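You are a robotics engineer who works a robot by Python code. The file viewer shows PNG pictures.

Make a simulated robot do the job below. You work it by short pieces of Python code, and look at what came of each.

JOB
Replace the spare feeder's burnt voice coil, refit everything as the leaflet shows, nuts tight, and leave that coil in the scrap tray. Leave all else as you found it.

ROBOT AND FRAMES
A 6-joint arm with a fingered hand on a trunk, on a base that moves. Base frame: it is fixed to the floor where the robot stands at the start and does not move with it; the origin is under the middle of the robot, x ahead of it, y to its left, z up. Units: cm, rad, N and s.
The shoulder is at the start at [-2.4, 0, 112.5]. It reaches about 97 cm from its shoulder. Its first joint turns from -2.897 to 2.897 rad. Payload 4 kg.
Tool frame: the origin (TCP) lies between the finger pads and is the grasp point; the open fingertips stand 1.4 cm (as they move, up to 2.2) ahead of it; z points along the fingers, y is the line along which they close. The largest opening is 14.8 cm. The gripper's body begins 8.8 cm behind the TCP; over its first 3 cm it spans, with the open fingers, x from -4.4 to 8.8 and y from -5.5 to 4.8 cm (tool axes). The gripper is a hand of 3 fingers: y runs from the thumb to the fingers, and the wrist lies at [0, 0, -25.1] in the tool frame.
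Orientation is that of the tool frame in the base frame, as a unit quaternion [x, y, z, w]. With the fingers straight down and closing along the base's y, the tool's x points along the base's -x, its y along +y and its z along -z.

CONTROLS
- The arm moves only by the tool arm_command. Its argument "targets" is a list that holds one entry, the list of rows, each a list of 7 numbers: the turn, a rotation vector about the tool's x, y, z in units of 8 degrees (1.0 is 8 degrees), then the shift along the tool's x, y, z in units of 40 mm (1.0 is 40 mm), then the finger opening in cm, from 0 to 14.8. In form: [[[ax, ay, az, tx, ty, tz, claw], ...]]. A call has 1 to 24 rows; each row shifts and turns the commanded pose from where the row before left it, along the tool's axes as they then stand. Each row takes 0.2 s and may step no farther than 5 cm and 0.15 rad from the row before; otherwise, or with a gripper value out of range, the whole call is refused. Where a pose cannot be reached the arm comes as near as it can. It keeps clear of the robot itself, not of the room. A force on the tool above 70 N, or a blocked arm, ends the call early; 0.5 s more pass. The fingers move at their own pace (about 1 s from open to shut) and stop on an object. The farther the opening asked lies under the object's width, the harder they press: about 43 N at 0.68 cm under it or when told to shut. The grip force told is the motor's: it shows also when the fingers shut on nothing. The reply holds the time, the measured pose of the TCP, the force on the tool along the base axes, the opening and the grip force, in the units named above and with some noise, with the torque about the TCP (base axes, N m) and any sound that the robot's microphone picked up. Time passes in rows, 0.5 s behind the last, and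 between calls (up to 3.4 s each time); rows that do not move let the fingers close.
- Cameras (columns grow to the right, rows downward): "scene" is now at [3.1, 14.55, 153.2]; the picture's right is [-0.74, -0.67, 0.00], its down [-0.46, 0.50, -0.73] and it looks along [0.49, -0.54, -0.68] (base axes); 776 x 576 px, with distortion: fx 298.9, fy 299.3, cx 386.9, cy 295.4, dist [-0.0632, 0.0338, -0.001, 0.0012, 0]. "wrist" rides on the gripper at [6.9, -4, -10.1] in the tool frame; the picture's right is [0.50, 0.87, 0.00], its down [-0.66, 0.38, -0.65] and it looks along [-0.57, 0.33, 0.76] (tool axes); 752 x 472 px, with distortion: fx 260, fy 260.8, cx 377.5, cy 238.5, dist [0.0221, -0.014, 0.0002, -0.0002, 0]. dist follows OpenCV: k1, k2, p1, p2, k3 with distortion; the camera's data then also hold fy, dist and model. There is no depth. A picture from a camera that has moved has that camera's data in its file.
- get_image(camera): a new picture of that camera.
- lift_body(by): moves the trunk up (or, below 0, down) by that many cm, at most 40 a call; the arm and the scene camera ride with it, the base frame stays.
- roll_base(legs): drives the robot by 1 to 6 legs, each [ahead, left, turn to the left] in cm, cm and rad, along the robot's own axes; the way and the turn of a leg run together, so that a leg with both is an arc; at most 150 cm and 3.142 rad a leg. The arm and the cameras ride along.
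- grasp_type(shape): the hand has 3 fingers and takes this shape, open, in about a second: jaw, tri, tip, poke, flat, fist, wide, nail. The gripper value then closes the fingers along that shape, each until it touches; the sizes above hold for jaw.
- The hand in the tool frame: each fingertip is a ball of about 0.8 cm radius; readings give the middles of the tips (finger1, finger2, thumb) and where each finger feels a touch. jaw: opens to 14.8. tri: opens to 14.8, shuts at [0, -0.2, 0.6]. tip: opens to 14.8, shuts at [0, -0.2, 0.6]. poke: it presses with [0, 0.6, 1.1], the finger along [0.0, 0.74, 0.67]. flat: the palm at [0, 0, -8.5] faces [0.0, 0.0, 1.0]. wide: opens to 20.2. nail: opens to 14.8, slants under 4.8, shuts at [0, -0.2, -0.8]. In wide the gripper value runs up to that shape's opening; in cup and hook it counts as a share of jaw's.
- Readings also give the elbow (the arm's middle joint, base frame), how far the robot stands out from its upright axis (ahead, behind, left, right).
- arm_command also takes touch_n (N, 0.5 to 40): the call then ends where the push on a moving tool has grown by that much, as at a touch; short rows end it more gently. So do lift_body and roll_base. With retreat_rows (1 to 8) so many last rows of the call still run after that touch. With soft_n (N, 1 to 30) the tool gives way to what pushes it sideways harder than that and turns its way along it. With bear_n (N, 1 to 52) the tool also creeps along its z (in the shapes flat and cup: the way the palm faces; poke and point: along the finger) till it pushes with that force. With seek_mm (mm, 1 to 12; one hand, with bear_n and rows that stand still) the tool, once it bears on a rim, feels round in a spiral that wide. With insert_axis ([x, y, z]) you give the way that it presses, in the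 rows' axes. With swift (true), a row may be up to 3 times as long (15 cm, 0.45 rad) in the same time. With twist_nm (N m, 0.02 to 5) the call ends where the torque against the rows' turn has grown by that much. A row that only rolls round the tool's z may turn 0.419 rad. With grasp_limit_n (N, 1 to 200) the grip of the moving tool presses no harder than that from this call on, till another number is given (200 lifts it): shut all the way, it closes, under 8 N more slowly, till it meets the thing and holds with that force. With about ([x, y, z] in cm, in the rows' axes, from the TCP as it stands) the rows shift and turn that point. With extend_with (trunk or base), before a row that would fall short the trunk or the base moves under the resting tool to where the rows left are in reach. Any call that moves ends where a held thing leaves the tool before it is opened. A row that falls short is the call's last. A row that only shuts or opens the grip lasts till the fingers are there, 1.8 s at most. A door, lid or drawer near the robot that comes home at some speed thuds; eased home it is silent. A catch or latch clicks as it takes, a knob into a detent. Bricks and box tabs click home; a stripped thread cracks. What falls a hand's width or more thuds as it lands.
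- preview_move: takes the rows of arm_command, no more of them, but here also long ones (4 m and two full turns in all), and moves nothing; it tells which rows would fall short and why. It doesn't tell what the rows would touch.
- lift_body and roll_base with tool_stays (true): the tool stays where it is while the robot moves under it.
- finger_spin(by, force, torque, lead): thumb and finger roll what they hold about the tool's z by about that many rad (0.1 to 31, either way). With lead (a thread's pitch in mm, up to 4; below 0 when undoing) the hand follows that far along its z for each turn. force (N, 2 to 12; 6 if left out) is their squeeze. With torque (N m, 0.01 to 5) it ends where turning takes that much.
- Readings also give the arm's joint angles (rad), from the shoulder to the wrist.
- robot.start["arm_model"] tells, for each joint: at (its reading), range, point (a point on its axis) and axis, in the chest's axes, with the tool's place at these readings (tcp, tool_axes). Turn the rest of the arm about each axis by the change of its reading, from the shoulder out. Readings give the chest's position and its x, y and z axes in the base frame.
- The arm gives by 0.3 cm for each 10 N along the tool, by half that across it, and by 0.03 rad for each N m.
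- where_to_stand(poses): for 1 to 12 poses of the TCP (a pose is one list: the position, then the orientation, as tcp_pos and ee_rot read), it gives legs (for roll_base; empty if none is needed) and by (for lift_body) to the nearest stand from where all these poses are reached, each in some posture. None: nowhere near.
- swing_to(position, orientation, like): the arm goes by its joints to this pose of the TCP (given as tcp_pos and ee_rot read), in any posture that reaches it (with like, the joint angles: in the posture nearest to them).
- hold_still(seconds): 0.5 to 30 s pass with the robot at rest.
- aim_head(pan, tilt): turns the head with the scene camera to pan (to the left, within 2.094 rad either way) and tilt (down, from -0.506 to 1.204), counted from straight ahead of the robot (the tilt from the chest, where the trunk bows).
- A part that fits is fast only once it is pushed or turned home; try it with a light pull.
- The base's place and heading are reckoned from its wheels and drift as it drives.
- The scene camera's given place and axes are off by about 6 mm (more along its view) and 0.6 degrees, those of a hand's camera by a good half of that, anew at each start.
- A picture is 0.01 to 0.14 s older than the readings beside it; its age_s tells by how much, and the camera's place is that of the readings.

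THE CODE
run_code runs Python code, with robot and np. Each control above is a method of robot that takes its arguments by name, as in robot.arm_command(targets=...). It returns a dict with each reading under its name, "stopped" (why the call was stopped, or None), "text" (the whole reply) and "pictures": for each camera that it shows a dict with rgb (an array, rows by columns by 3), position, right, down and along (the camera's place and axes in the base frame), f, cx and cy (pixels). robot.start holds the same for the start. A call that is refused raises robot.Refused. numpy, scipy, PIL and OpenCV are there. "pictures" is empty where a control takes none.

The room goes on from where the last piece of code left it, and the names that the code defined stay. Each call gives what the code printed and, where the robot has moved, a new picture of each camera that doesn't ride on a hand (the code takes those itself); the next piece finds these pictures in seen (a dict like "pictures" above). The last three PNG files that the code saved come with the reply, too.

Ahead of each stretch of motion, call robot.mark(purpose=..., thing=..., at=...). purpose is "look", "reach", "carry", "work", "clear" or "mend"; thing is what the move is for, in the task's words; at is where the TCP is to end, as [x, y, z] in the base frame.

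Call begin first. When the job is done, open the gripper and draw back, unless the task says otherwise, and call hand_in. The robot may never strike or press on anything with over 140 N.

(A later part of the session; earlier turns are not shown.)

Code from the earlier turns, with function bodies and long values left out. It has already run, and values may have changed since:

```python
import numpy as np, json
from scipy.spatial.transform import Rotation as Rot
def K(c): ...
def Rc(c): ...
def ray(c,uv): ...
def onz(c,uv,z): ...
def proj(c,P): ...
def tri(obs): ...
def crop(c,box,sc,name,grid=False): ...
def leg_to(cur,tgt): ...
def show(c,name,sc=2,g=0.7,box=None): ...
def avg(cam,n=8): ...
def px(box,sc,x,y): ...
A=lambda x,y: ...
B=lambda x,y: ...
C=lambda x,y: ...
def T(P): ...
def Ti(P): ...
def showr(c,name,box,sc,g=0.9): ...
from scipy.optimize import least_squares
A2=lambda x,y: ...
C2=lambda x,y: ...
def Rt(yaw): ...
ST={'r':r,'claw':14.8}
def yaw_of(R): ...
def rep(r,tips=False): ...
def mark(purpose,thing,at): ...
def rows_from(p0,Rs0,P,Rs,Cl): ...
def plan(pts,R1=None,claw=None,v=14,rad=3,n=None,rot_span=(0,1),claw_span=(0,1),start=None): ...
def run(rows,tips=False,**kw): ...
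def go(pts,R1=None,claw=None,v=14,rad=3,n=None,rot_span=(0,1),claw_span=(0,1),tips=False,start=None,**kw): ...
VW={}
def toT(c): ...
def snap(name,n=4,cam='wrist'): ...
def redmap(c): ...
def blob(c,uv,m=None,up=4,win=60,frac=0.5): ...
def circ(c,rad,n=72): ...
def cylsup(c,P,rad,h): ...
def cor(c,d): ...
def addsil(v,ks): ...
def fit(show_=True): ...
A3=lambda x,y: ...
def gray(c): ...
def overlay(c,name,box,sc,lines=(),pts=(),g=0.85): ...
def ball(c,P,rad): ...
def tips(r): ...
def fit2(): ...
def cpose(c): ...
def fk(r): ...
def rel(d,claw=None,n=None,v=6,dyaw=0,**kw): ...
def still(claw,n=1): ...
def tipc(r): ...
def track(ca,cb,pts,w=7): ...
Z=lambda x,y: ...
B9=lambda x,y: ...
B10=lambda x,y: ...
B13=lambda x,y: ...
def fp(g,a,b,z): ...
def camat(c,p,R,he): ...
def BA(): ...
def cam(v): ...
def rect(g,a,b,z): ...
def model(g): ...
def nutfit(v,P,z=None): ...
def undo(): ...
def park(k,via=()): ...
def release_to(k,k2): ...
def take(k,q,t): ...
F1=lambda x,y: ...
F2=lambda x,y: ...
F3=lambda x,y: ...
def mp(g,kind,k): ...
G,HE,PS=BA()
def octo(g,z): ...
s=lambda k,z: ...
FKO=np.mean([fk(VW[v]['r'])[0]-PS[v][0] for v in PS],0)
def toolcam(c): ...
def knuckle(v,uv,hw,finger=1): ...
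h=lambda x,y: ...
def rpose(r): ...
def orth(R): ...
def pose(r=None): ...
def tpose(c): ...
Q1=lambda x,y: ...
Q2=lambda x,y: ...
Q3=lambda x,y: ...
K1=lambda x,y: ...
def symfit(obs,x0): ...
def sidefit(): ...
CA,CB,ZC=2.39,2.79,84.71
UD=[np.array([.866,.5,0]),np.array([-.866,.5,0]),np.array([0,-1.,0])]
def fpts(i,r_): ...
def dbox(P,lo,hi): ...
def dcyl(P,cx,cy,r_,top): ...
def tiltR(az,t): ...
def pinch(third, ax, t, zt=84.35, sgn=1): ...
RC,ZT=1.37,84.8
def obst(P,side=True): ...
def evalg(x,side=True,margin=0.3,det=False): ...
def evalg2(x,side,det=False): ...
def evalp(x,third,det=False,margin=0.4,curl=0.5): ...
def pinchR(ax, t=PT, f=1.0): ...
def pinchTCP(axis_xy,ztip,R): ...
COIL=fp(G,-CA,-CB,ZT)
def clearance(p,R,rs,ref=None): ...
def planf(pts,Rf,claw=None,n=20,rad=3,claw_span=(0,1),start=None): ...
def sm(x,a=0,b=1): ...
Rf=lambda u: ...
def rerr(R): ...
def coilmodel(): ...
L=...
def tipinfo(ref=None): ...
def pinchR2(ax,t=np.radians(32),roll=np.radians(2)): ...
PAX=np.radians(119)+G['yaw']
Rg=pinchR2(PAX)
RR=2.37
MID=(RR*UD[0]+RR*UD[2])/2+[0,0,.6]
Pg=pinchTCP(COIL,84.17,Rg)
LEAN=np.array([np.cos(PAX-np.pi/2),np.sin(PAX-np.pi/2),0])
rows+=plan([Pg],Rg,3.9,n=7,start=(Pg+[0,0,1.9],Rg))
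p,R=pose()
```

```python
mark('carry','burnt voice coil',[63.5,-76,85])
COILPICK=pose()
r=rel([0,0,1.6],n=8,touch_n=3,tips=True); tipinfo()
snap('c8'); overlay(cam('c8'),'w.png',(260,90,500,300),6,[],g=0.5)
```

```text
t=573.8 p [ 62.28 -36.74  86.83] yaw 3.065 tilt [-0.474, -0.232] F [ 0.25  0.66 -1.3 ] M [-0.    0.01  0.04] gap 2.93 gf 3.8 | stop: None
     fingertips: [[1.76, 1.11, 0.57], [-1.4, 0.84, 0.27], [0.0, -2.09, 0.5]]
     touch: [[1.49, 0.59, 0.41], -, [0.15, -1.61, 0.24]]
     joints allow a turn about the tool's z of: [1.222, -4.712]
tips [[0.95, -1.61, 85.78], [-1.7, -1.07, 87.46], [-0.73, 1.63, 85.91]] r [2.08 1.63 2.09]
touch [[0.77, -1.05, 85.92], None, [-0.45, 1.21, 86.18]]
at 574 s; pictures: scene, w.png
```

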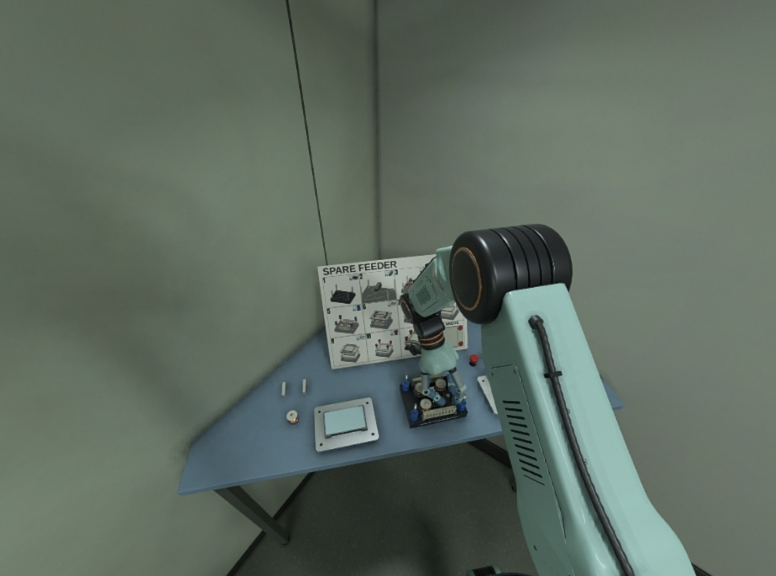

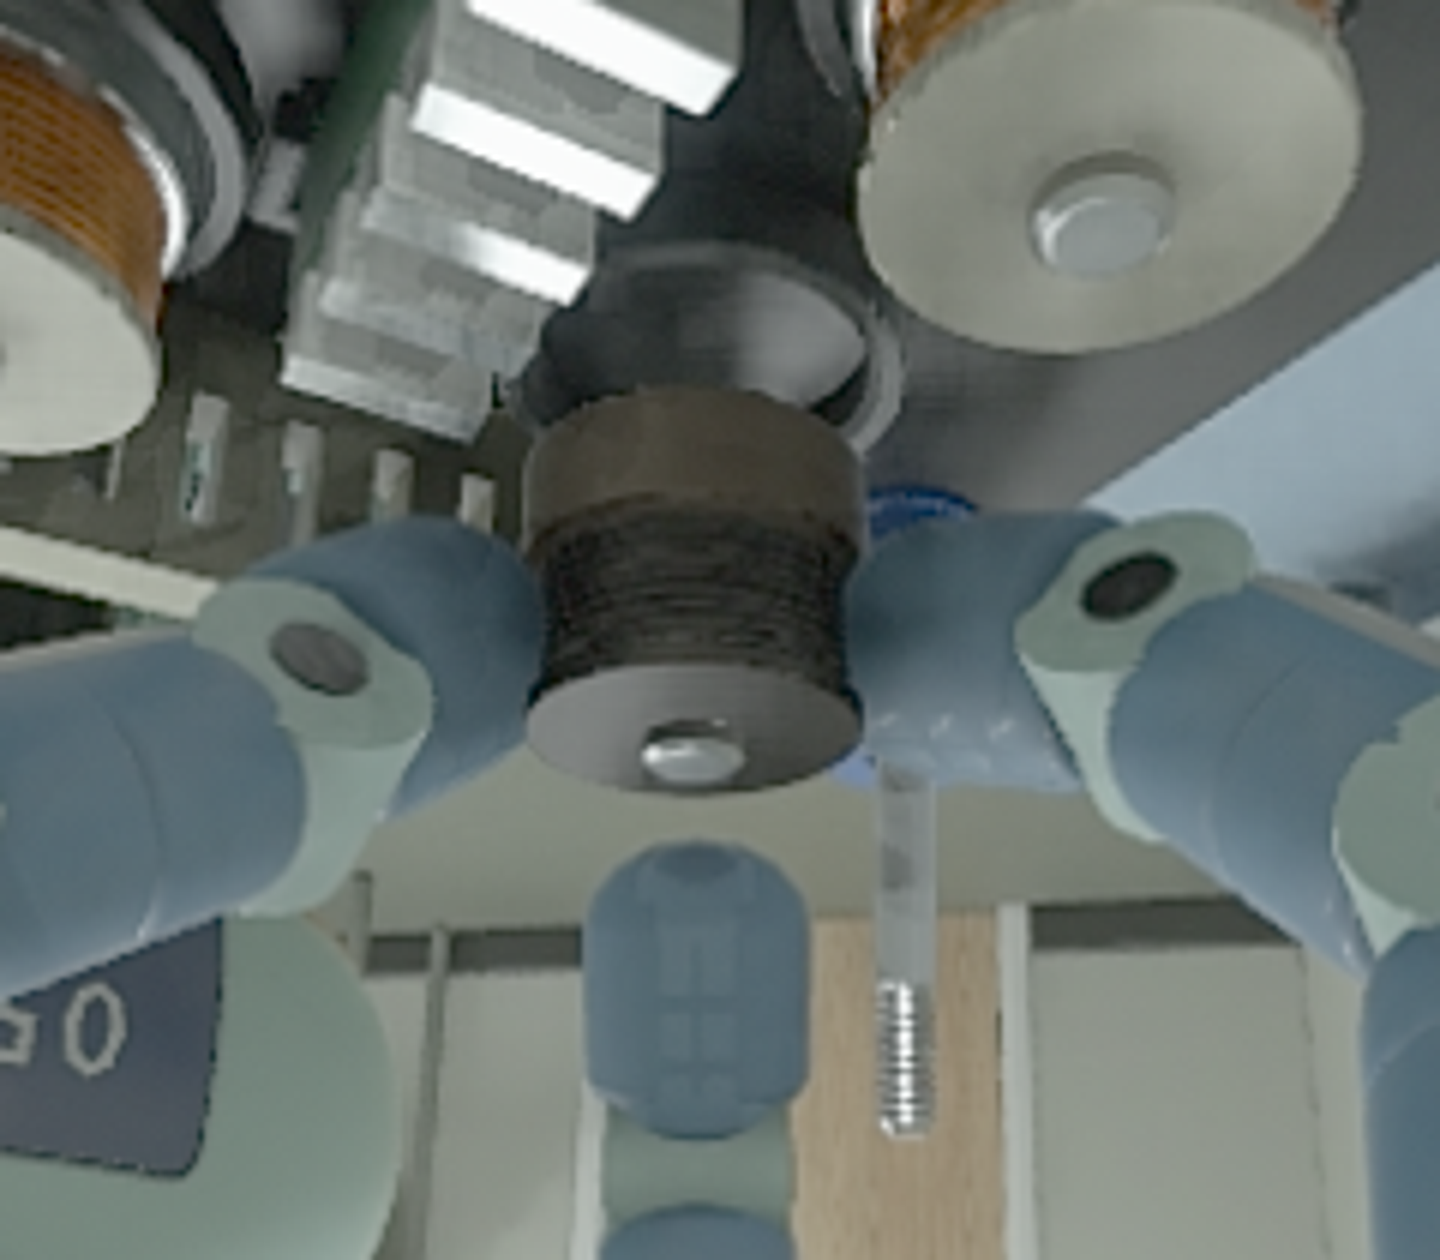

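```python
show(VW['s2'],'a.png',sc=16,g=0.7,box=(545,355,610,405))
show(VW['c2'],'b.png',sc=9,g=0.7,box=(590,185,730,255))
```

```text
at 574 s; pictures: a.png, b.png
```

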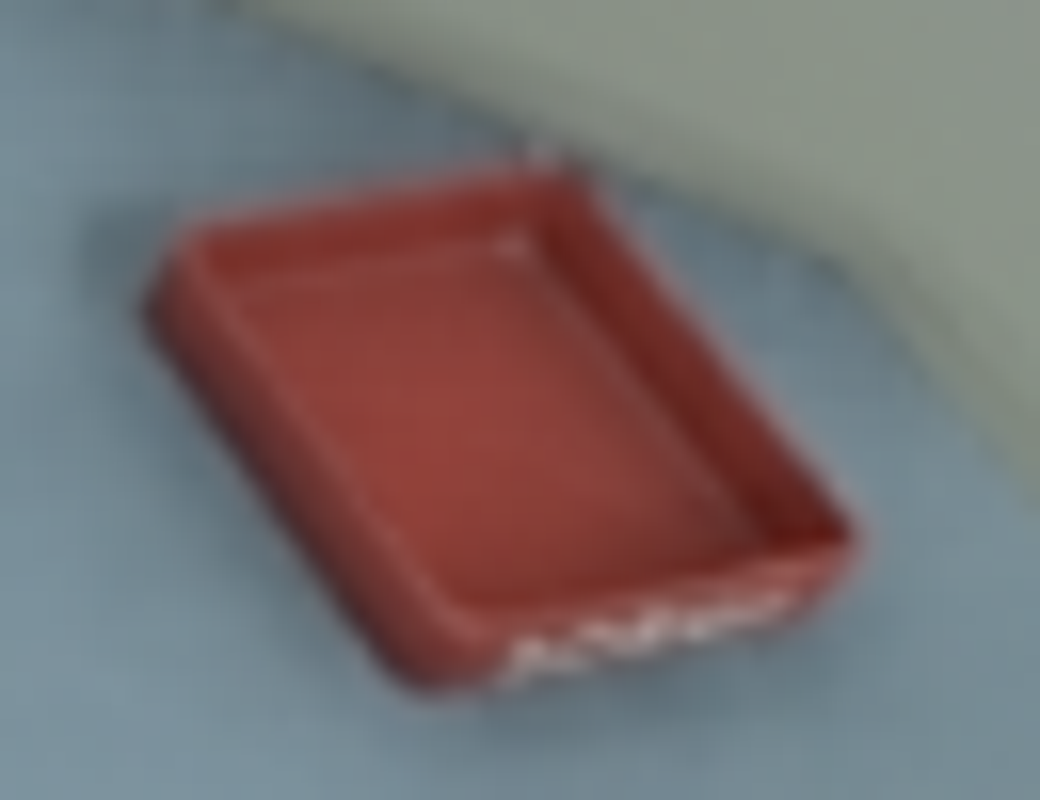

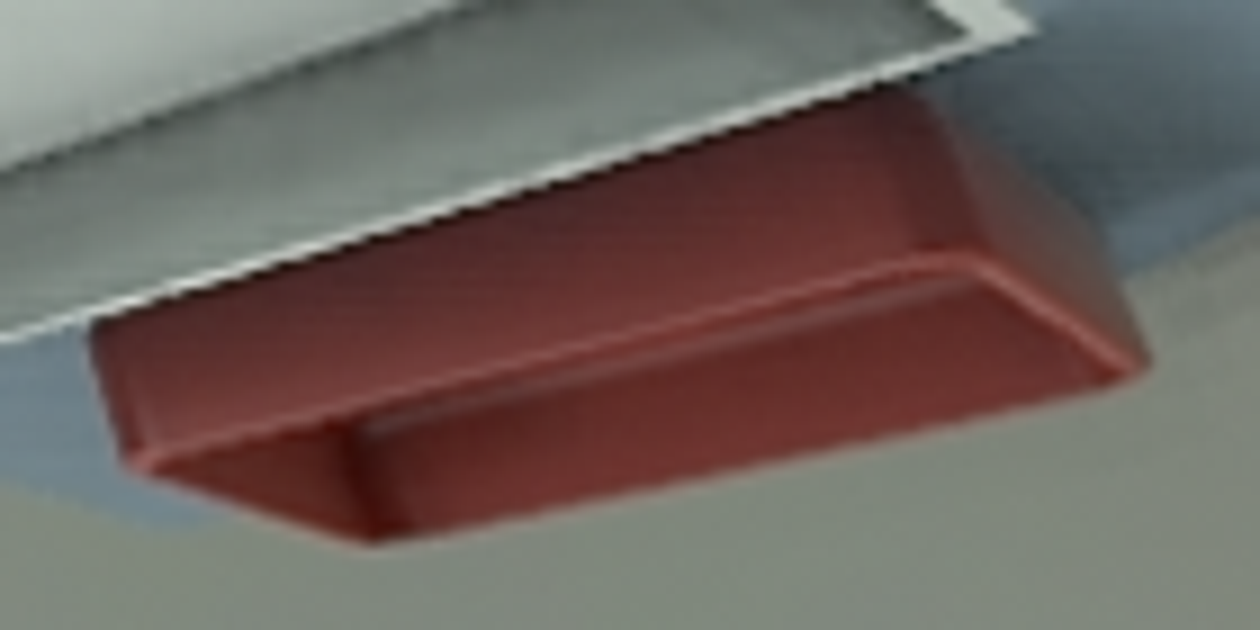

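```python
s2=VW['s2']
known=[(mp(G,'n','FR')+[0,0,.1],C2(919,485)),(mp(G,'n','FL')+[0,0,.1],C2(314,604)),(mp(G,'n','BL')+[0,0,.1],C2(203,245)),(mp(G,'w','FR'),C2(858,580)),(mp(G,'w','BR'),C2(682,143)),(mp(G,'b0','FL'),C2(243,940)),(mp(G,'b0','FR'),C2(920,795))]
f=lambda d:np.r_[np.concatenate([proj(cor(s2,d),P)[0]-uv for P,uv in known])/.4,d/np.array([.01]*3+[.6]*3)]
SE=least_squares(f,np.zeros(6)).x; s2c=cor(s2,SE); print(SE,np.abs(f(SE)[:-6]).max()*.4)
U1=lambda x,y:px((545,355),16,x,y); U2=lambda x,y:px((590,185),9,x,y)
SC=[]
for n_,a,b in [('BL',U1(180,228),U2(968,250)),('BR',U1(570,160),U2(1160,375)),('FR',U1(872,550),U2(370,552)),('FL',U1(452,638),U2(120,468))]:
    P,e=tri([(s2c,a),(cam('c2'),b)]); SC.append(P); print(n_,P,e)
SC=np.array(SC); print(SC.mean(0))
print('table corners',onz(s2c,(623,407),80.1),onz(s2c,U1(845,270),80.1))
```

```text
[-0.   -0.    0.    0.65 -0.18 -0.65] 0.7350868754202224
BL [ 66.08 -71.31  82.29] [array([-0. ,  0.1]), array([0.4, 0.1])]
BR [ 65.92 -79.36  82.23] [array([-0. , -0.1]), array([-0.4, -0.1])]
FR [ 57.74 -78.95  82.35] [array([ 0. , -0.1]), array([-0.3, -0.1])]
FL [ 57.91 -70.88  82.32] [array([ 0.1, -0.3]), array([-0.7, -0.3])]
[ 61.91 -75.13  82.3 ]
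table corners [ 52.59 -83.34  80.1 ] [ 63.77 -84.64  80.1 ]
at 574 s; pictures: none, as the robot has not moved
```

```python
AX2=np.radians(225); R2=pinchR2(AX2); LEAN2=np.array([np.cos(AX2-np.pi/2),np.sin(AX2-np.pi/2),0])
p,R=pose(); HELD=R.T@(np.r_[COIL[:2],ZT]+(p-COILPICK[0])-p); print('coil top in tool',HELD)
def rimclear(p,R,rs):
    P=np.concatenate([fpts(i,rs[i]) for i in range(3)])@R.T+p-[61.9,-75.13,0]
    return min(dbox(P,lo,hi).min() for lo,hi in [([-4.2,-4.2,80],[-3.8,4.2,82.35]),([3.8,-4.2,80],[4.2,4.2,82.35]),([-4.2,-4.2,80],[4.2,-3.8,82.35]),([-4.2,3.8,80],[4.2,4.2,82.35])])-.8
for off in (0,.6,1.2,1.6):
    q=np.array([61.9,-75.13,80.3+2.24])-off*LEAN2+[-.2,-.2,0]-R2@HELD; print(off,q,round(rimclear(q,R2,[2.1,1.6,2.1]),2),round(rimclear(q,R2,[2.8]*3),2))
PS_=np.array([61.9,-75.13,80.3+2.24])-1.2*LEAN2+[-.2,-.2,0]-R2@HELD
mark('carry','burnt voice coil',PS_)
rows=plan([p+[0,0,7.2],[PS_[0],PS_[1],p[2]+6.5],PS_+[0,0,2.6]],R2,2.4,rad=3.5,n=24,rot_span=(0.12,0.9))
print(max(np.linalg.norm(r_[:3])*np.radians(8) for r_ in rows),robot.preview_move(targets=[rows])['text'])
run(rows,tips=True); snap('c9'); overlay(cam('c9'),'w.png',(0,0,752,472),2,[np.r_[SC,SC[:1]]],g=0.6)
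```

```text
coil top in tool [ 0.56 -0.38  0.19]
0 [ 62.08 -75.62  83.06] -0.19 -0.66
0.6 [ 62.5  -76.04  83.06] 0.07 -0.42
1.2 [ 62.93 -76.47  83.06] 0.39 -0.11
1.6 [ 63.21 -76.75  83.06] 0.47 0.08
0.13174471862495318 would fall short: row 19, 20 (row 19: the arm can't take that pose from this posture; short by 0.5 cm and 0.035 rad; another posture of the arm reaches the last pose; with extend_with the robot looks for a place from which the rows are in reach)
fingertips at the last pose, as now bent (base frame): [[27.0, -94.6, 84.6], [26.0, -97.2, 86.2], [23.5, -95.9, 84.7]]
t=578.3 p [ 62.97 -75.7   91.89] yaw -1.435 tilt [0.321, -0.425] F [ 1.03  0.14 -0.6 ] M [-0.03 -0.01  0.01] gap 2.91 gf 3.6 | stop: None
     fingertips: [[1.75, 1.03, 0.49], [-1.4, 0.84, 0.27], [0.0, -2.09, 0.5]]
     touch: [[1.39, 0.55, 0.4], -, [0.23, -1.62, 0.38]]
     out of reach, approached as far as the arm can: row 19 (row 19: the arm can't take that pose from this posture; short by 0.6 cm and 0.035 rad)
     joints allow a turn about the tool's z of: [4.189, -2.793]
at 578 s; pictures: scene, w.png
```

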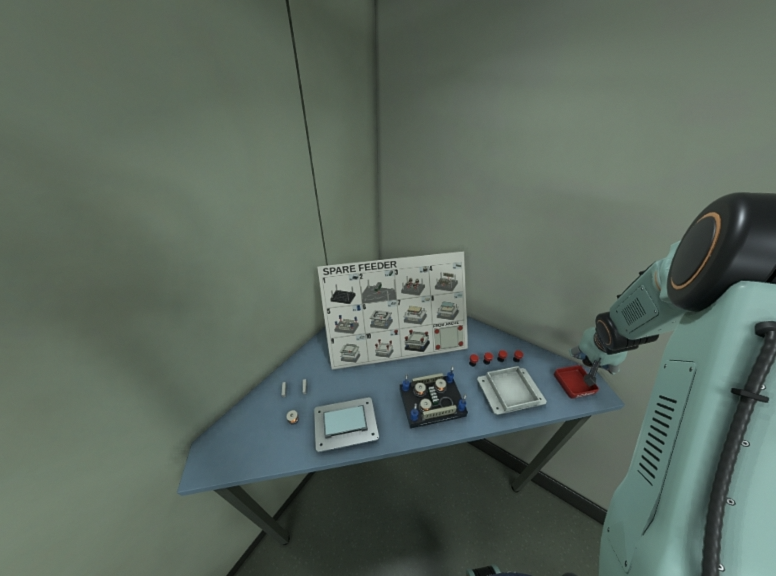

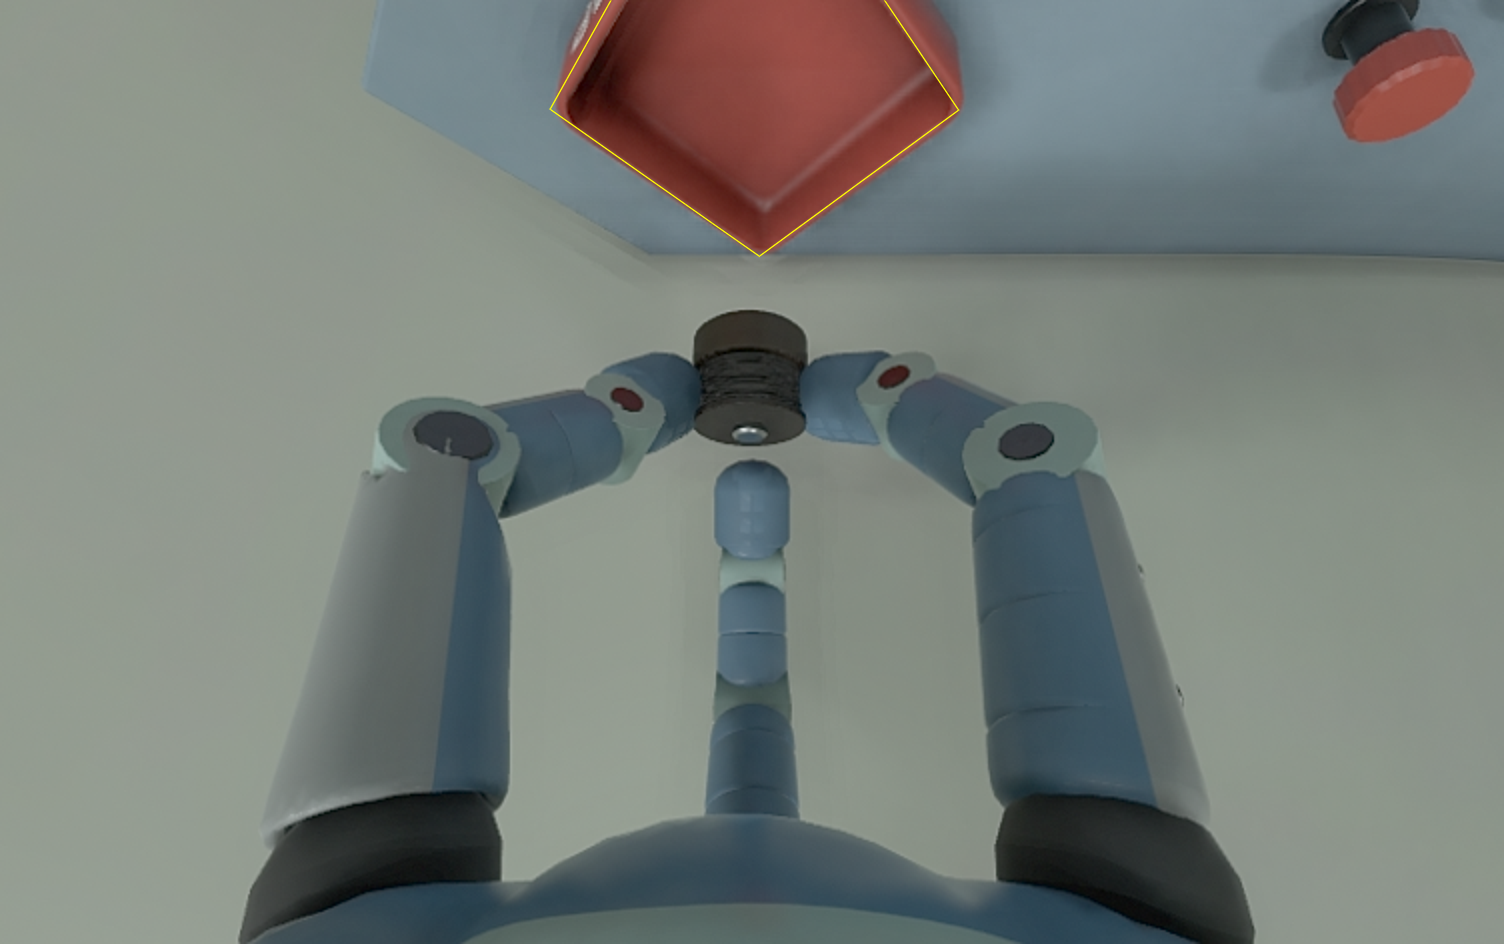

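```python
print(ST['r']['joint angles'])
p,R=pose(); print('lean now',np.degrees(np.arctan2(-R[1,2],-R[0,2])))
for lean in (90,100,110,120,127,135,145):
    ax=np.radians(lean+90); R3=pinchR2(ax); Ln=np.array([np.cos(ax-np.pi/2),np.sin(ax-np.pi/2),0]); best=[]
    for ox in np.arange(-1.8,1.81,.3):
        for oy in np.arange(-1.8,1.81,.3):
            q=np.array([61.9+ox,-75.13+oy,80.3+2.24])-R3@HELD; best.append((min(rimclear(q,R3,[2.1,1.6,2.1]),rimclear(q,R3,[2.7]*3),3.8-1.4-max(abs(ox),abs(oy))-.3),ox,oy))
    cl,ox,oy=max(best); q=np.array([61.9+ox,-75.13+oy,80.3+2.24])-R3@HELD
    rows=plan([q+[0,0,4.5],q],R3,2.4,rad=2,n=12,rot_span=(0,0.6))
    print(lean,round(cl,2),round(ox,1),round(oy,1),robot.preview_move(targets=[rows])['text'].split('\n')[0][:150])
```

```text
[0.744, 0.557, 0.0, 1.906, -0.597, 0.035, -0.33]
lean now 127.04409418243803
90 -0.25 -0.6 1.2 every row is in reach
100 -0.12 -0.3 0.3 every row is in reach
110 0.03 0.0 -0.3 every row is in reach
120 0.23 0.3 -1.2 every row is in reach
127 0.39 0.6 -1.5 every row is in reach
135 0.11 1.2 -1.5 would fall short: row 4, 5, 6, 7, 8, 9 (row 4: the arm can't take that pose from this posture; short by 0.8 cm and 0.017 rad; another posture of the a
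145 -0.05 1.8 -1.2 would fall short: row 3, 4, 5, 6, 11 (row 3: the arm can't take that pose from this posture; short by 0.7 cm and 0.035 rad; another posture of the arm
at 578 s; pictures: scene
```

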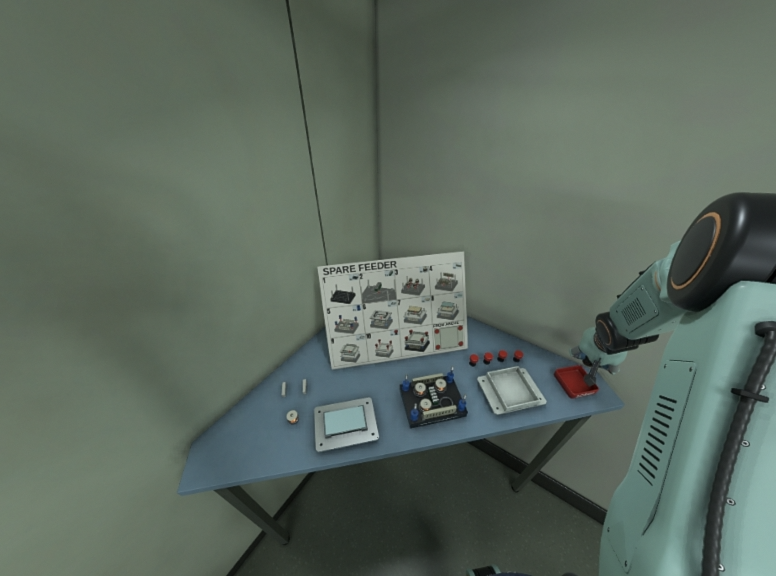

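```python
def fkq(q):
    r=dict(ST['r']); r['joint angles']=list(q); p,R=fk(r); return p-FKO,orth(R)
def jpath(rows,q0=None,st=None):
    q=np.array(ST['r']['joint angles'] if q0 is None else q0,float); p,R=st or pose(); out=[]; idx=[0,1,3,4,5,6]
    for r_ in rows:
        p=p+R@np.array(r_[3:6])*4; R=R@Rot.from_rotvec(np.array(r_[:3])*np.radians(8)).as_matrix()
        def f(x):
            qq=q.copy(); qq[idx]=x; a,B=fkq(qq); return np.r_[a-p,30*Rot.from_matrix(B@R.T).as_rotvec(),0.05*(x-q[idx])]
        q[idx]=least_squares(f,q[idx]).x; out.append(q.copy())
    return np.array(out)
for lean,ox,oy in ((127,.6,-1.5),(122,.4,-1.3)):
    R3=pinchR2(np.radians(lean+90)); q=np.array([61.9+ox,-75.13+oy,80.3+2.24])-R3@HELD
    rows=plan([q+[0,0,4.5],q],R3,2.4,rad=2,n=12,rot_span=(0,0.6)); print(lean); print(jpath(rows)[:,4:].T)
```

```text
127
[[-0.64 -0.85 -1.26 -1.71 -2.01 -2.19 -2.31 -2.46 -2.56 -2.63 -2.66 -2.67]
 [ 0.03  0.03  0.03  0.03  0.04  0.05  0.07  0.08  0.1   0.11  0.12  0.12]
 [-0.29 -0.07  0.35  0.82  1.13  1.32  1.45  1.6   1.71  1.77  1.8   1.81]]
122
[[-0.68 -0.96 -1.32 -1.56 -1.69 -1.77 -1.82 -1.97 -2.09 -2.18 -2.22 -2.24]
 [ 0.04  0.04  0.05  0.06  0.08  0.09  0.11  0.12  0.13  0.13  0.14  0.14]
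 [-0.25  0.05  0.43  0.71  0.87  0.97  1.06  1.2   1.33  1.41  1.46  1.48]]
at 578 s; pictures: none, as the robot has not moved
```

```python
for lean,t in ((127,26),(127,23),(127,20),(131,23),(131,20),(122,22)):
    R3=pinchR2(np.radians(lean+90),np.radians(t)); best=[]
    zc=80.3+2.24*np.cos(np.radians(32-t))+1.4*np.sin(np.radians(32-t))
    for ox in np.arange(-1.5,1.51,.3):
        for oy in np.arange(-1.5,1.51,.3):
            q=np.array([61.9+ox,-75.13+oy,zc])-R3@HELD; best.append((min(rimclear(q,R3,[2.1,1.6,2.1]),rimclear(q,R3,[2.7]*3),3.8-1.4-max(abs(ox),abs(oy))-.5),ox,oy))
    cl,ox,oy=max(best); q=np.array([61.9+ox,-75.13+oy,zc])-R3@HELD
    rows=plan([q+[0,0,4.5],q],R3,2.4,rad=2,n=10,rot_span=(0,0.7)); J=jpath(rows); print(lean,t,round(cl,2),round(ox,1),round(oy,1),q,J[:,4],J[:,5].round(2).tolist())
```

```text
127 26 0.49 0.6 -1.2 [ 62.86 -76.71  83.14] [-0.54 -0.46 -0.37 -0.31 -0.28 -0.26 -0.28 -0.35 -0.4  -0.43] [0.04, 0.05, 0.06, 0.08, 0.09, 0.11, 0.11, 0.09, 0.08, 0.08]
127 23 0.42 0.6 -1.2 [ 62.88 -76.73  83.17] [-0.49 -0.33 -0.21 -0.15 -0.11 -0.09 -0.09 -0.1  -0.12 -0.12] [0.04, 0.06, 0.09, 0.12, 0.15, 0.19, 0.19, 0.17, 0.16, 0.16]
127 20 0.44 0.6 -0.9 [ 62.89 -76.45  83.19] [-0.45 -0.26 -0.14 -0.08 -0.05 -0.03 -0.03 -0.03 -0.04 -0.04] [0.04, 0.07, 0.12, 0.16, 0.21, 0.26, 0.28, 0.26, 0.25, 0.24]
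131 23 0.5 0.9 -1.2 [ 63.2  -76.7   83.17] [-0.46 -0.24 -0.08 -0.    0.04  0.06  0.07  0.07  0.08  0.08] [0.04, 0.06, 0.09, 0.12, 0.15, 0.18, 0.19, 0.17, 0.16, 0.15]
131 20 0.41 0.9 -1.2 [ 63.22 -76.72  83.19] [-0.42 -0.18 -0.04  0.02  0.05  0.07  0.07  0.08  0.08  0.08] [0.04, 0.07, 0.12, 0.16, 0.21, 0.26, 0.28, 0.26, 0.25, 0.24]
122 22 0.49 0.3 -0.9 [ 62.55 -76.47  83.18] [-0.52 -0.41 -0.33 -0.28 -0.24 -0.22 -0.22 -0.24 -0.26 -0.26] [0.04, 0.07, 0.1, 0.14, 0.18, 0.22, 0.23, 0.22, 0.21, 0.2]
at 578 s; pictures: none, as the robot has not moved
```

```python
R3=pinchR2(np.radians(217),np.radians(26)); q=np.array([62.86,-76.71,83.14])
mark('carry','burnt voice coil',q)
go([q+[0,0,4.5],q+[0,0,0.9]],R3,2.4,rad=2,n=8,rot_span=(0,0.7))
snap('c10')
if not ST['r']['stopped']: r=rel([0,0,-1.4],n=7,touch_n=1.5,tips=True)
snap('c11'); show(VW['c11'],'w.png',sc=3,g=0.6,box=(150,20,600,330))
```

```text
t=580.2 p [ 62.98 -76.66  84.13] yaw -1.478 tilt [0.244, -0.361] F [ 0.14 -1.03 -1.  ] M [-0.   -0.01 -0.01] gap 2.91 gf 4.4 | stop: None
     touch: [[1.46, 0.47, 0.32], -, [0.16, -1.54, 0.4]]
     joints allow a turn about the tool's z of: [3.665, -2.443]
t=582.2 p [ 62.91 -76.6   82.93] yaw -1.478 tilt [0.244, -0.361] F [-0.06  0.85 -0.7 ] M [-0.01 -0.03  0.01] gap 2.96 gf 3.7 | stop: stopped in row 7: the force on the tool changed by as much as was asked; the commanded pose now lies on the row's line, as far along as the tool got
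     fingertips: [[1.8, 0.94, 0.46], [-1.4, 0.84, 0.27], [0.09, -2.18, 0.53]]
     touch: [[1.41, 0.5, 0.35], -, [0.24, -1.59, 0.4]]
     joints allow a turn about the tool's z of: [3.665, -2.618]
     stopped in row 7: the force on the tool changed by as much as was asked; the commanded pose now lies on the row's line, as far along as the tool got
at 582 s; pictures: scene, w.png
```

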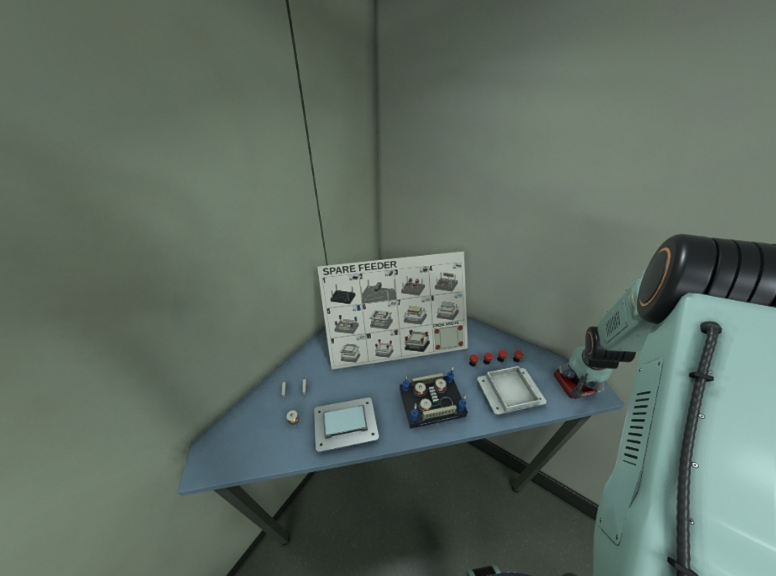

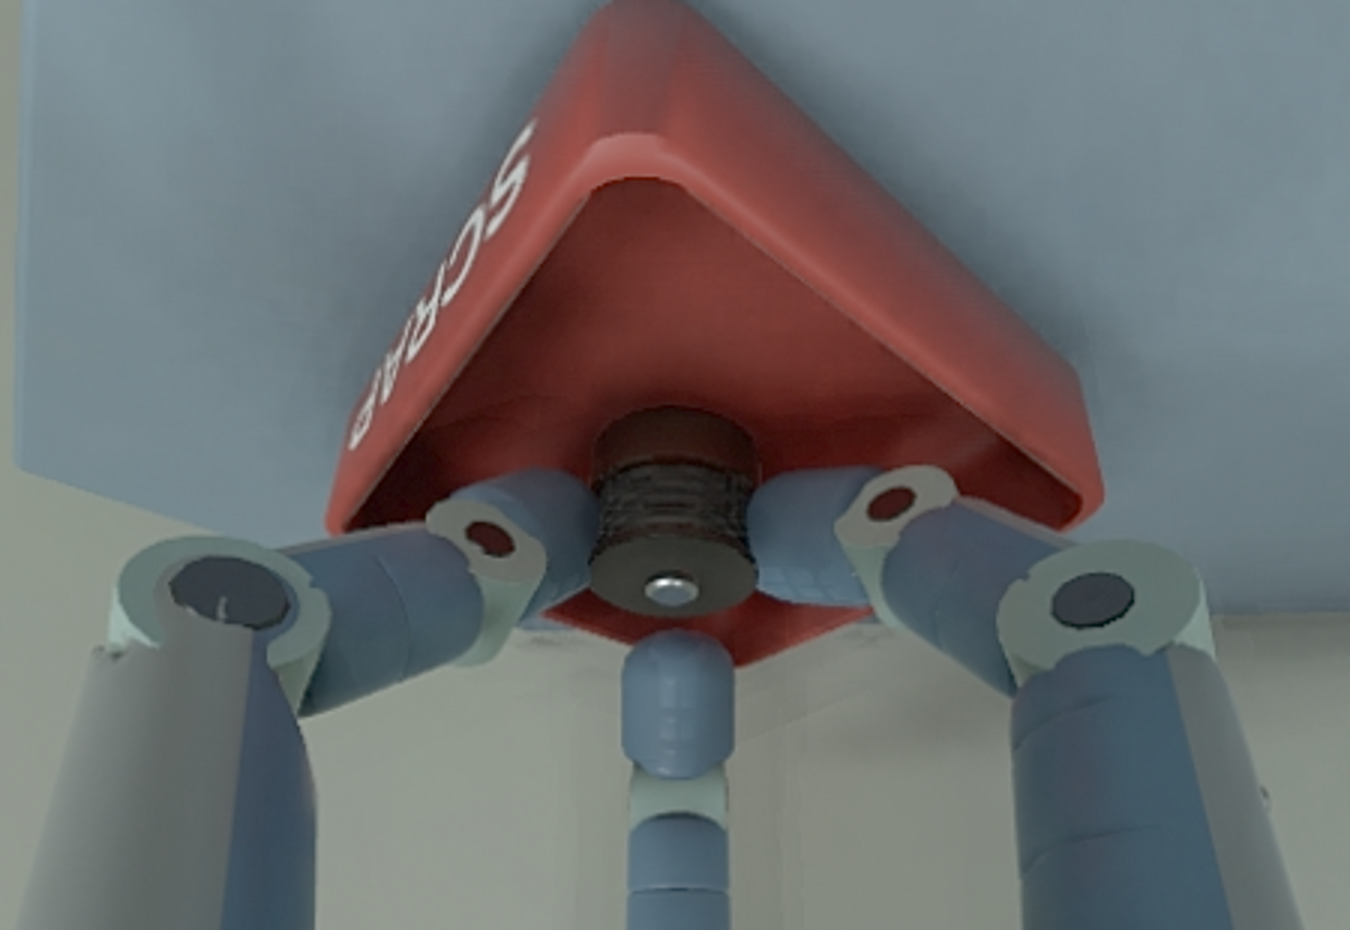

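```python
p,R=pose(); NC=np.array([67.45,2.25,82.33]); AX3=np.radians(205); R4=pinchR2(AX3); LEAN4=np.array([np.cos(AX3-np.pi/2),np.sin(AX3-np.pi/2),0])
Pn=pinchTCP(NC,NC[2]-0.63,R4); print(Pn)
c0=ST['claw']; ST['claw']=3.9
rows=plan([p+[0,0,11],[Pn[0],Pn[1],94.5],Pn+[0,0,3]],R4,3.9,rad=6,n=24,v=22,rot_span=(0.2,0.8)); ST['claw']=c0
print(max(np.linalg.norm(r_[3:6])*4 for r_ in rows)); J=jpath(rows); print(J[:,4],J[:,5],J[-1])
pv=robot.preview_move(targets=[rows])['text']; print(pv)
```

```text
[67.78  1.64 82.84]
5.195667695582956
[-0.26 -0.2  -0.13 -0.08 -0.13 -0.31 -0.61 -0.9  -1.05 -1.09 -1.08 -1.04
 -0.97 -0.91 -0.84 -0.78 -0.73 -0.68 -0.64 -0.63 -0.63 -0.64 -0.64 -0.64] [0.08 0.1  0.14 0.19 0.23 0.22 0.22 0.25 0.32 0.4  0.48 0.57 0.66 0.76
 0.85 0.94 1.04 1.14 1.23 1.27 1.26 1.23 1.22 1.21] [-0.82  0.99  0.    1.2  -0.64  1.21  1.24]
every row is in reach
fingertips at the last pose, as now bent (base frame): [[64.2, -26.2, 84.8], [62.5, -28.4, 86.4], [60.6, -26.2, 84.9]]
at 582 s; pictures: scene
```

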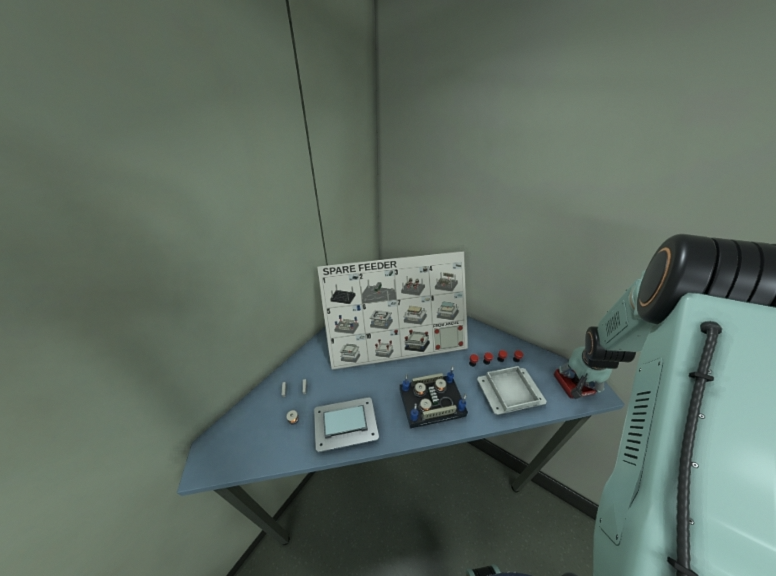

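```python
mark('clear','burnt voice coil',p+[0,0,4])
run(still(3.9,2),tips=True); snap('c12')
mark('reach','new voice coil',Pn)
rows=plan([p+[0,0,11],[Pn[0],Pn[1],94.5],Pn+[0,0,3]],R4,3.9,rad=6,n=24,rot_span=(0.2,0.8))
run(rows,tips=True,swift=True); print('err',pose()[0]-Pn-[0,0,3],rerr(R4))
snap('n1'); overlay(cam('n1'),'w.png',(290,60,470,220),7,[circ(NC,1.35),circ(NC-[0,0,2.24],1.4)],g=0.7)
show(VW['c12'],'a.png',sc=3,g=0.6,box=(250,90,520,260))
```

```text
t=583.6 p [ 62.91 -76.6   82.94] yaw -1.478 tilt [0.244, -0.361] F [-0.03  0.31  0.4 ] M [-0.01 -0.02 -0.01] gap 4.0 gf 0.1 | stop: None
     mean force: [0.15, 0.03, -0.12]
     fingertips: [[2.24, 1.32, 0.58], [-2.29, 1.3, 0.51], [-0.02, -2.73, 0.52]]
     joints allow a turn about the tool's z of: [3.665, -2.618]
t=588.7 p [67.9   1.67 85.79] yaw -1.718 tilt [0.192, -0.494] F [ 0.06  0.36 -0.4 ] M [ 0.04 -0.01 -0.01] gap 4.03 gf 0.0 | stop: None
     fingertips: [[2.38, 1.41, 0.65], [-2.29, 1.3, 0.51], [-0.02, -2.73, 0.52]]
     joints allow a turn about the tool's z of: [1.745, -4.189]
err [ 0.13  0.03 -0.04] [-0.03  0.25 -0.17]
at 589 s; pictures: scene, w.png, a.png
```

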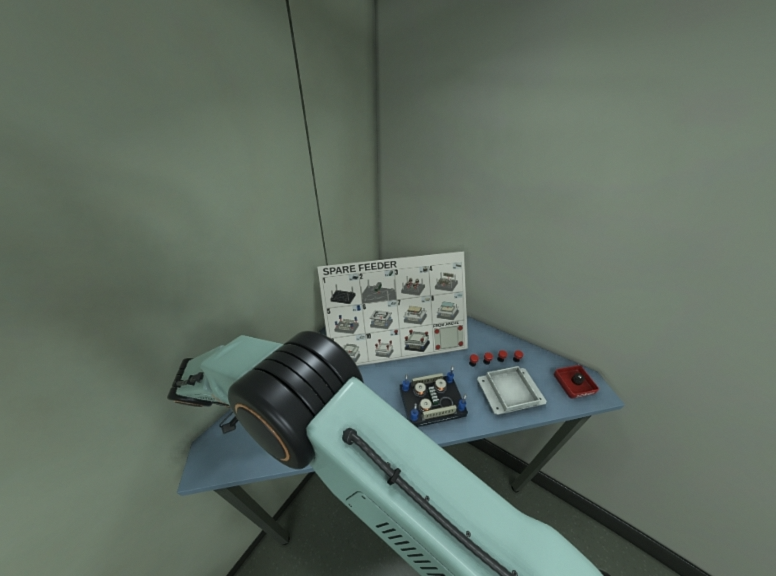

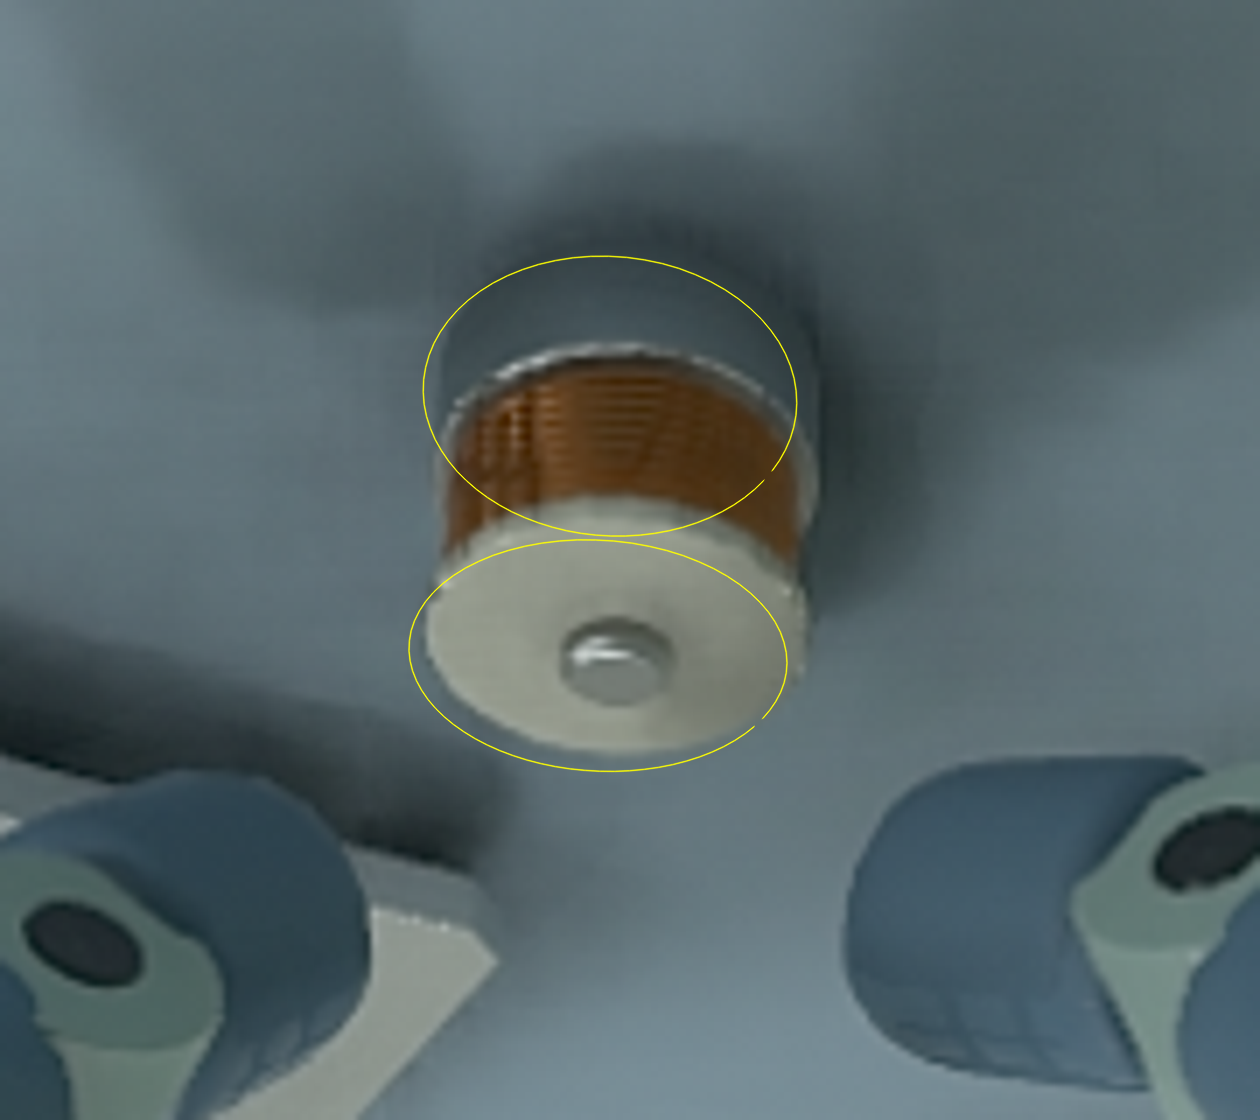

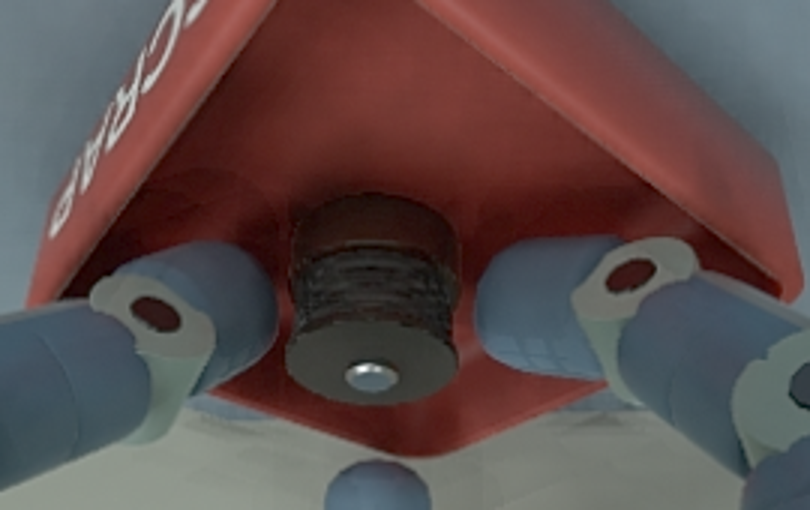

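```python
N1=lambda x,y:px((290,60),7,x,y)
P,e=tri([(cam('n1'),N1(617,671)),(cam('over_BL'),Q1(858,1188)),(cam('p6'),px((470,295),14,597,692)),(cam('off_FL'),Q3(303,941))]); print(P,e)
Pb,e=tri([(cam('c1'),K1(636,530)),(cam('c2'),px((205,0),5,856,775))]); print('burnt pin',Pb,e,COIL)
Pb,e=tri([(cam('c1'),K1(464,833)),(cam('c2'),px((205,0),5,1171,383))]); print('BR pin',Pb,e,fp(G,CA,-CB,ZT))
for z in (82.2,82.3,82.4): print(z,onz(cam('n1'),N1(617,632),z),np.linalg.norm(onz(cam('n1'),N1(427,625),z)-onz(cam('n1'),N1(807,640),z))/2)
print('burnt r',np.linalg.norm(onz(cam('c2'),px((205,0),5,724,742),ZT)-onz(cam('c2'),px((205,0),5,990,742),ZT))/2)
```

```text
[67.53  2.41 82.43] [array([ 0. , -0.1]), array([-0.3,  0.2]), array([-0.5, -0.6]), array([0.2, 0.4])]
burnt pin [ 62.63 -36.45  85.09] [array([0.2, 0. ]), array([ 0.4, -0. ])] [ 62.66 -36.46  84.8 ]
BR pin [ 67.41 -36.45  85.05] [array([-0.,  0.]), array([-0., -0.])] [ 67.44 -36.44  84.8 ]
82.2 [67.47  2.51 82.2 ] 1.3452313092080306
82.3 [67.42  2.64 82.3 ] 1.3284705316048397
82.4 [67.36  2.77 82.4 ] 1.3117097540016482
burnt r 1.3365289845713422
at 589 s; pictures: none, as the robot has not moved
```

```python
NC=np.array([67.53,2.41,82.16]); Pn=pinchTCP(NC,81.53,R4)
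go([Pn],R4,3.9,n=8,touch_n=2); p,R=pose(); print('err',p-Pn,rerr(R4)); tipinfo(NC); snap('n2')
if not ST['r']['stopped']:
    d=R.T@(0.16*LEAN4+[0,0,-0.06])/4
    run([[0,0,0,0,0,0,3.5],[0,0,0,*(d/3),3.1],[0,0,0,*(d/3),2.7],[0,0,0,*(d/3),2.4]]+still(2.4,4),tips=True,grasp_limit_n=4); tipinfo(NC)
    snap('n3'); overlay(cam('n3'),'w.png',(270,110,490,300),6,[circ(NC,1.35),circ(NC-[0,0,2.24],1.4)],g=0.6)
```

```text
t=590.6 p [67.93  1.83 82.72] yaw -1.720 tilt [0.201, -0.495] F [-0.31 -0.03  0.2 ] M [-0.02  0.01  0.01] gap 4.03 gf 0.0 | stop: None
     joints allow a turn about the tool's z of: [1.745, -4.189]
err [0.07 0.03 0.06] [-0.12 -0.28 -0.02]
tips [[2.21, 1.15, 81.38], [1.46, -2.84, 83.7], [-2.15, -0.81, 81.64]] r [2.77 2.63 2.73]
t=593.0 p [67.82  1.96 82.58] yaw -1.720 tilt [0.201, -0.494] F [-0.02  0.76  0.  ] M [0.02 0.01 0.  ] gap 2.7 gf 4.3 | stop: None
     mean force: [0.38, 0.28, -0.07]
     fingertips: [[1.78, 1.06, 0.51], [-1.42, 0.85, 0.39], [-0.01, -2.09, 0.59]]
     touch: [[1.5, 0.61, 0.65], -, [0.25, -1.52, 0.44]]
     joints allow a turn about the tool's z of: [1.745, -4.189]
tips [[1.66, 0.83, 81.55], [1.01, -1.89, 83.13], [-1.62, -0.72, 81.59]] r [2.07 1.65 2.09]
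touch [[1.21, 0.52, 81.46], None, [-1.06, -0.43, 81.73]]
at 593 s; pictures: scene, w.png
```

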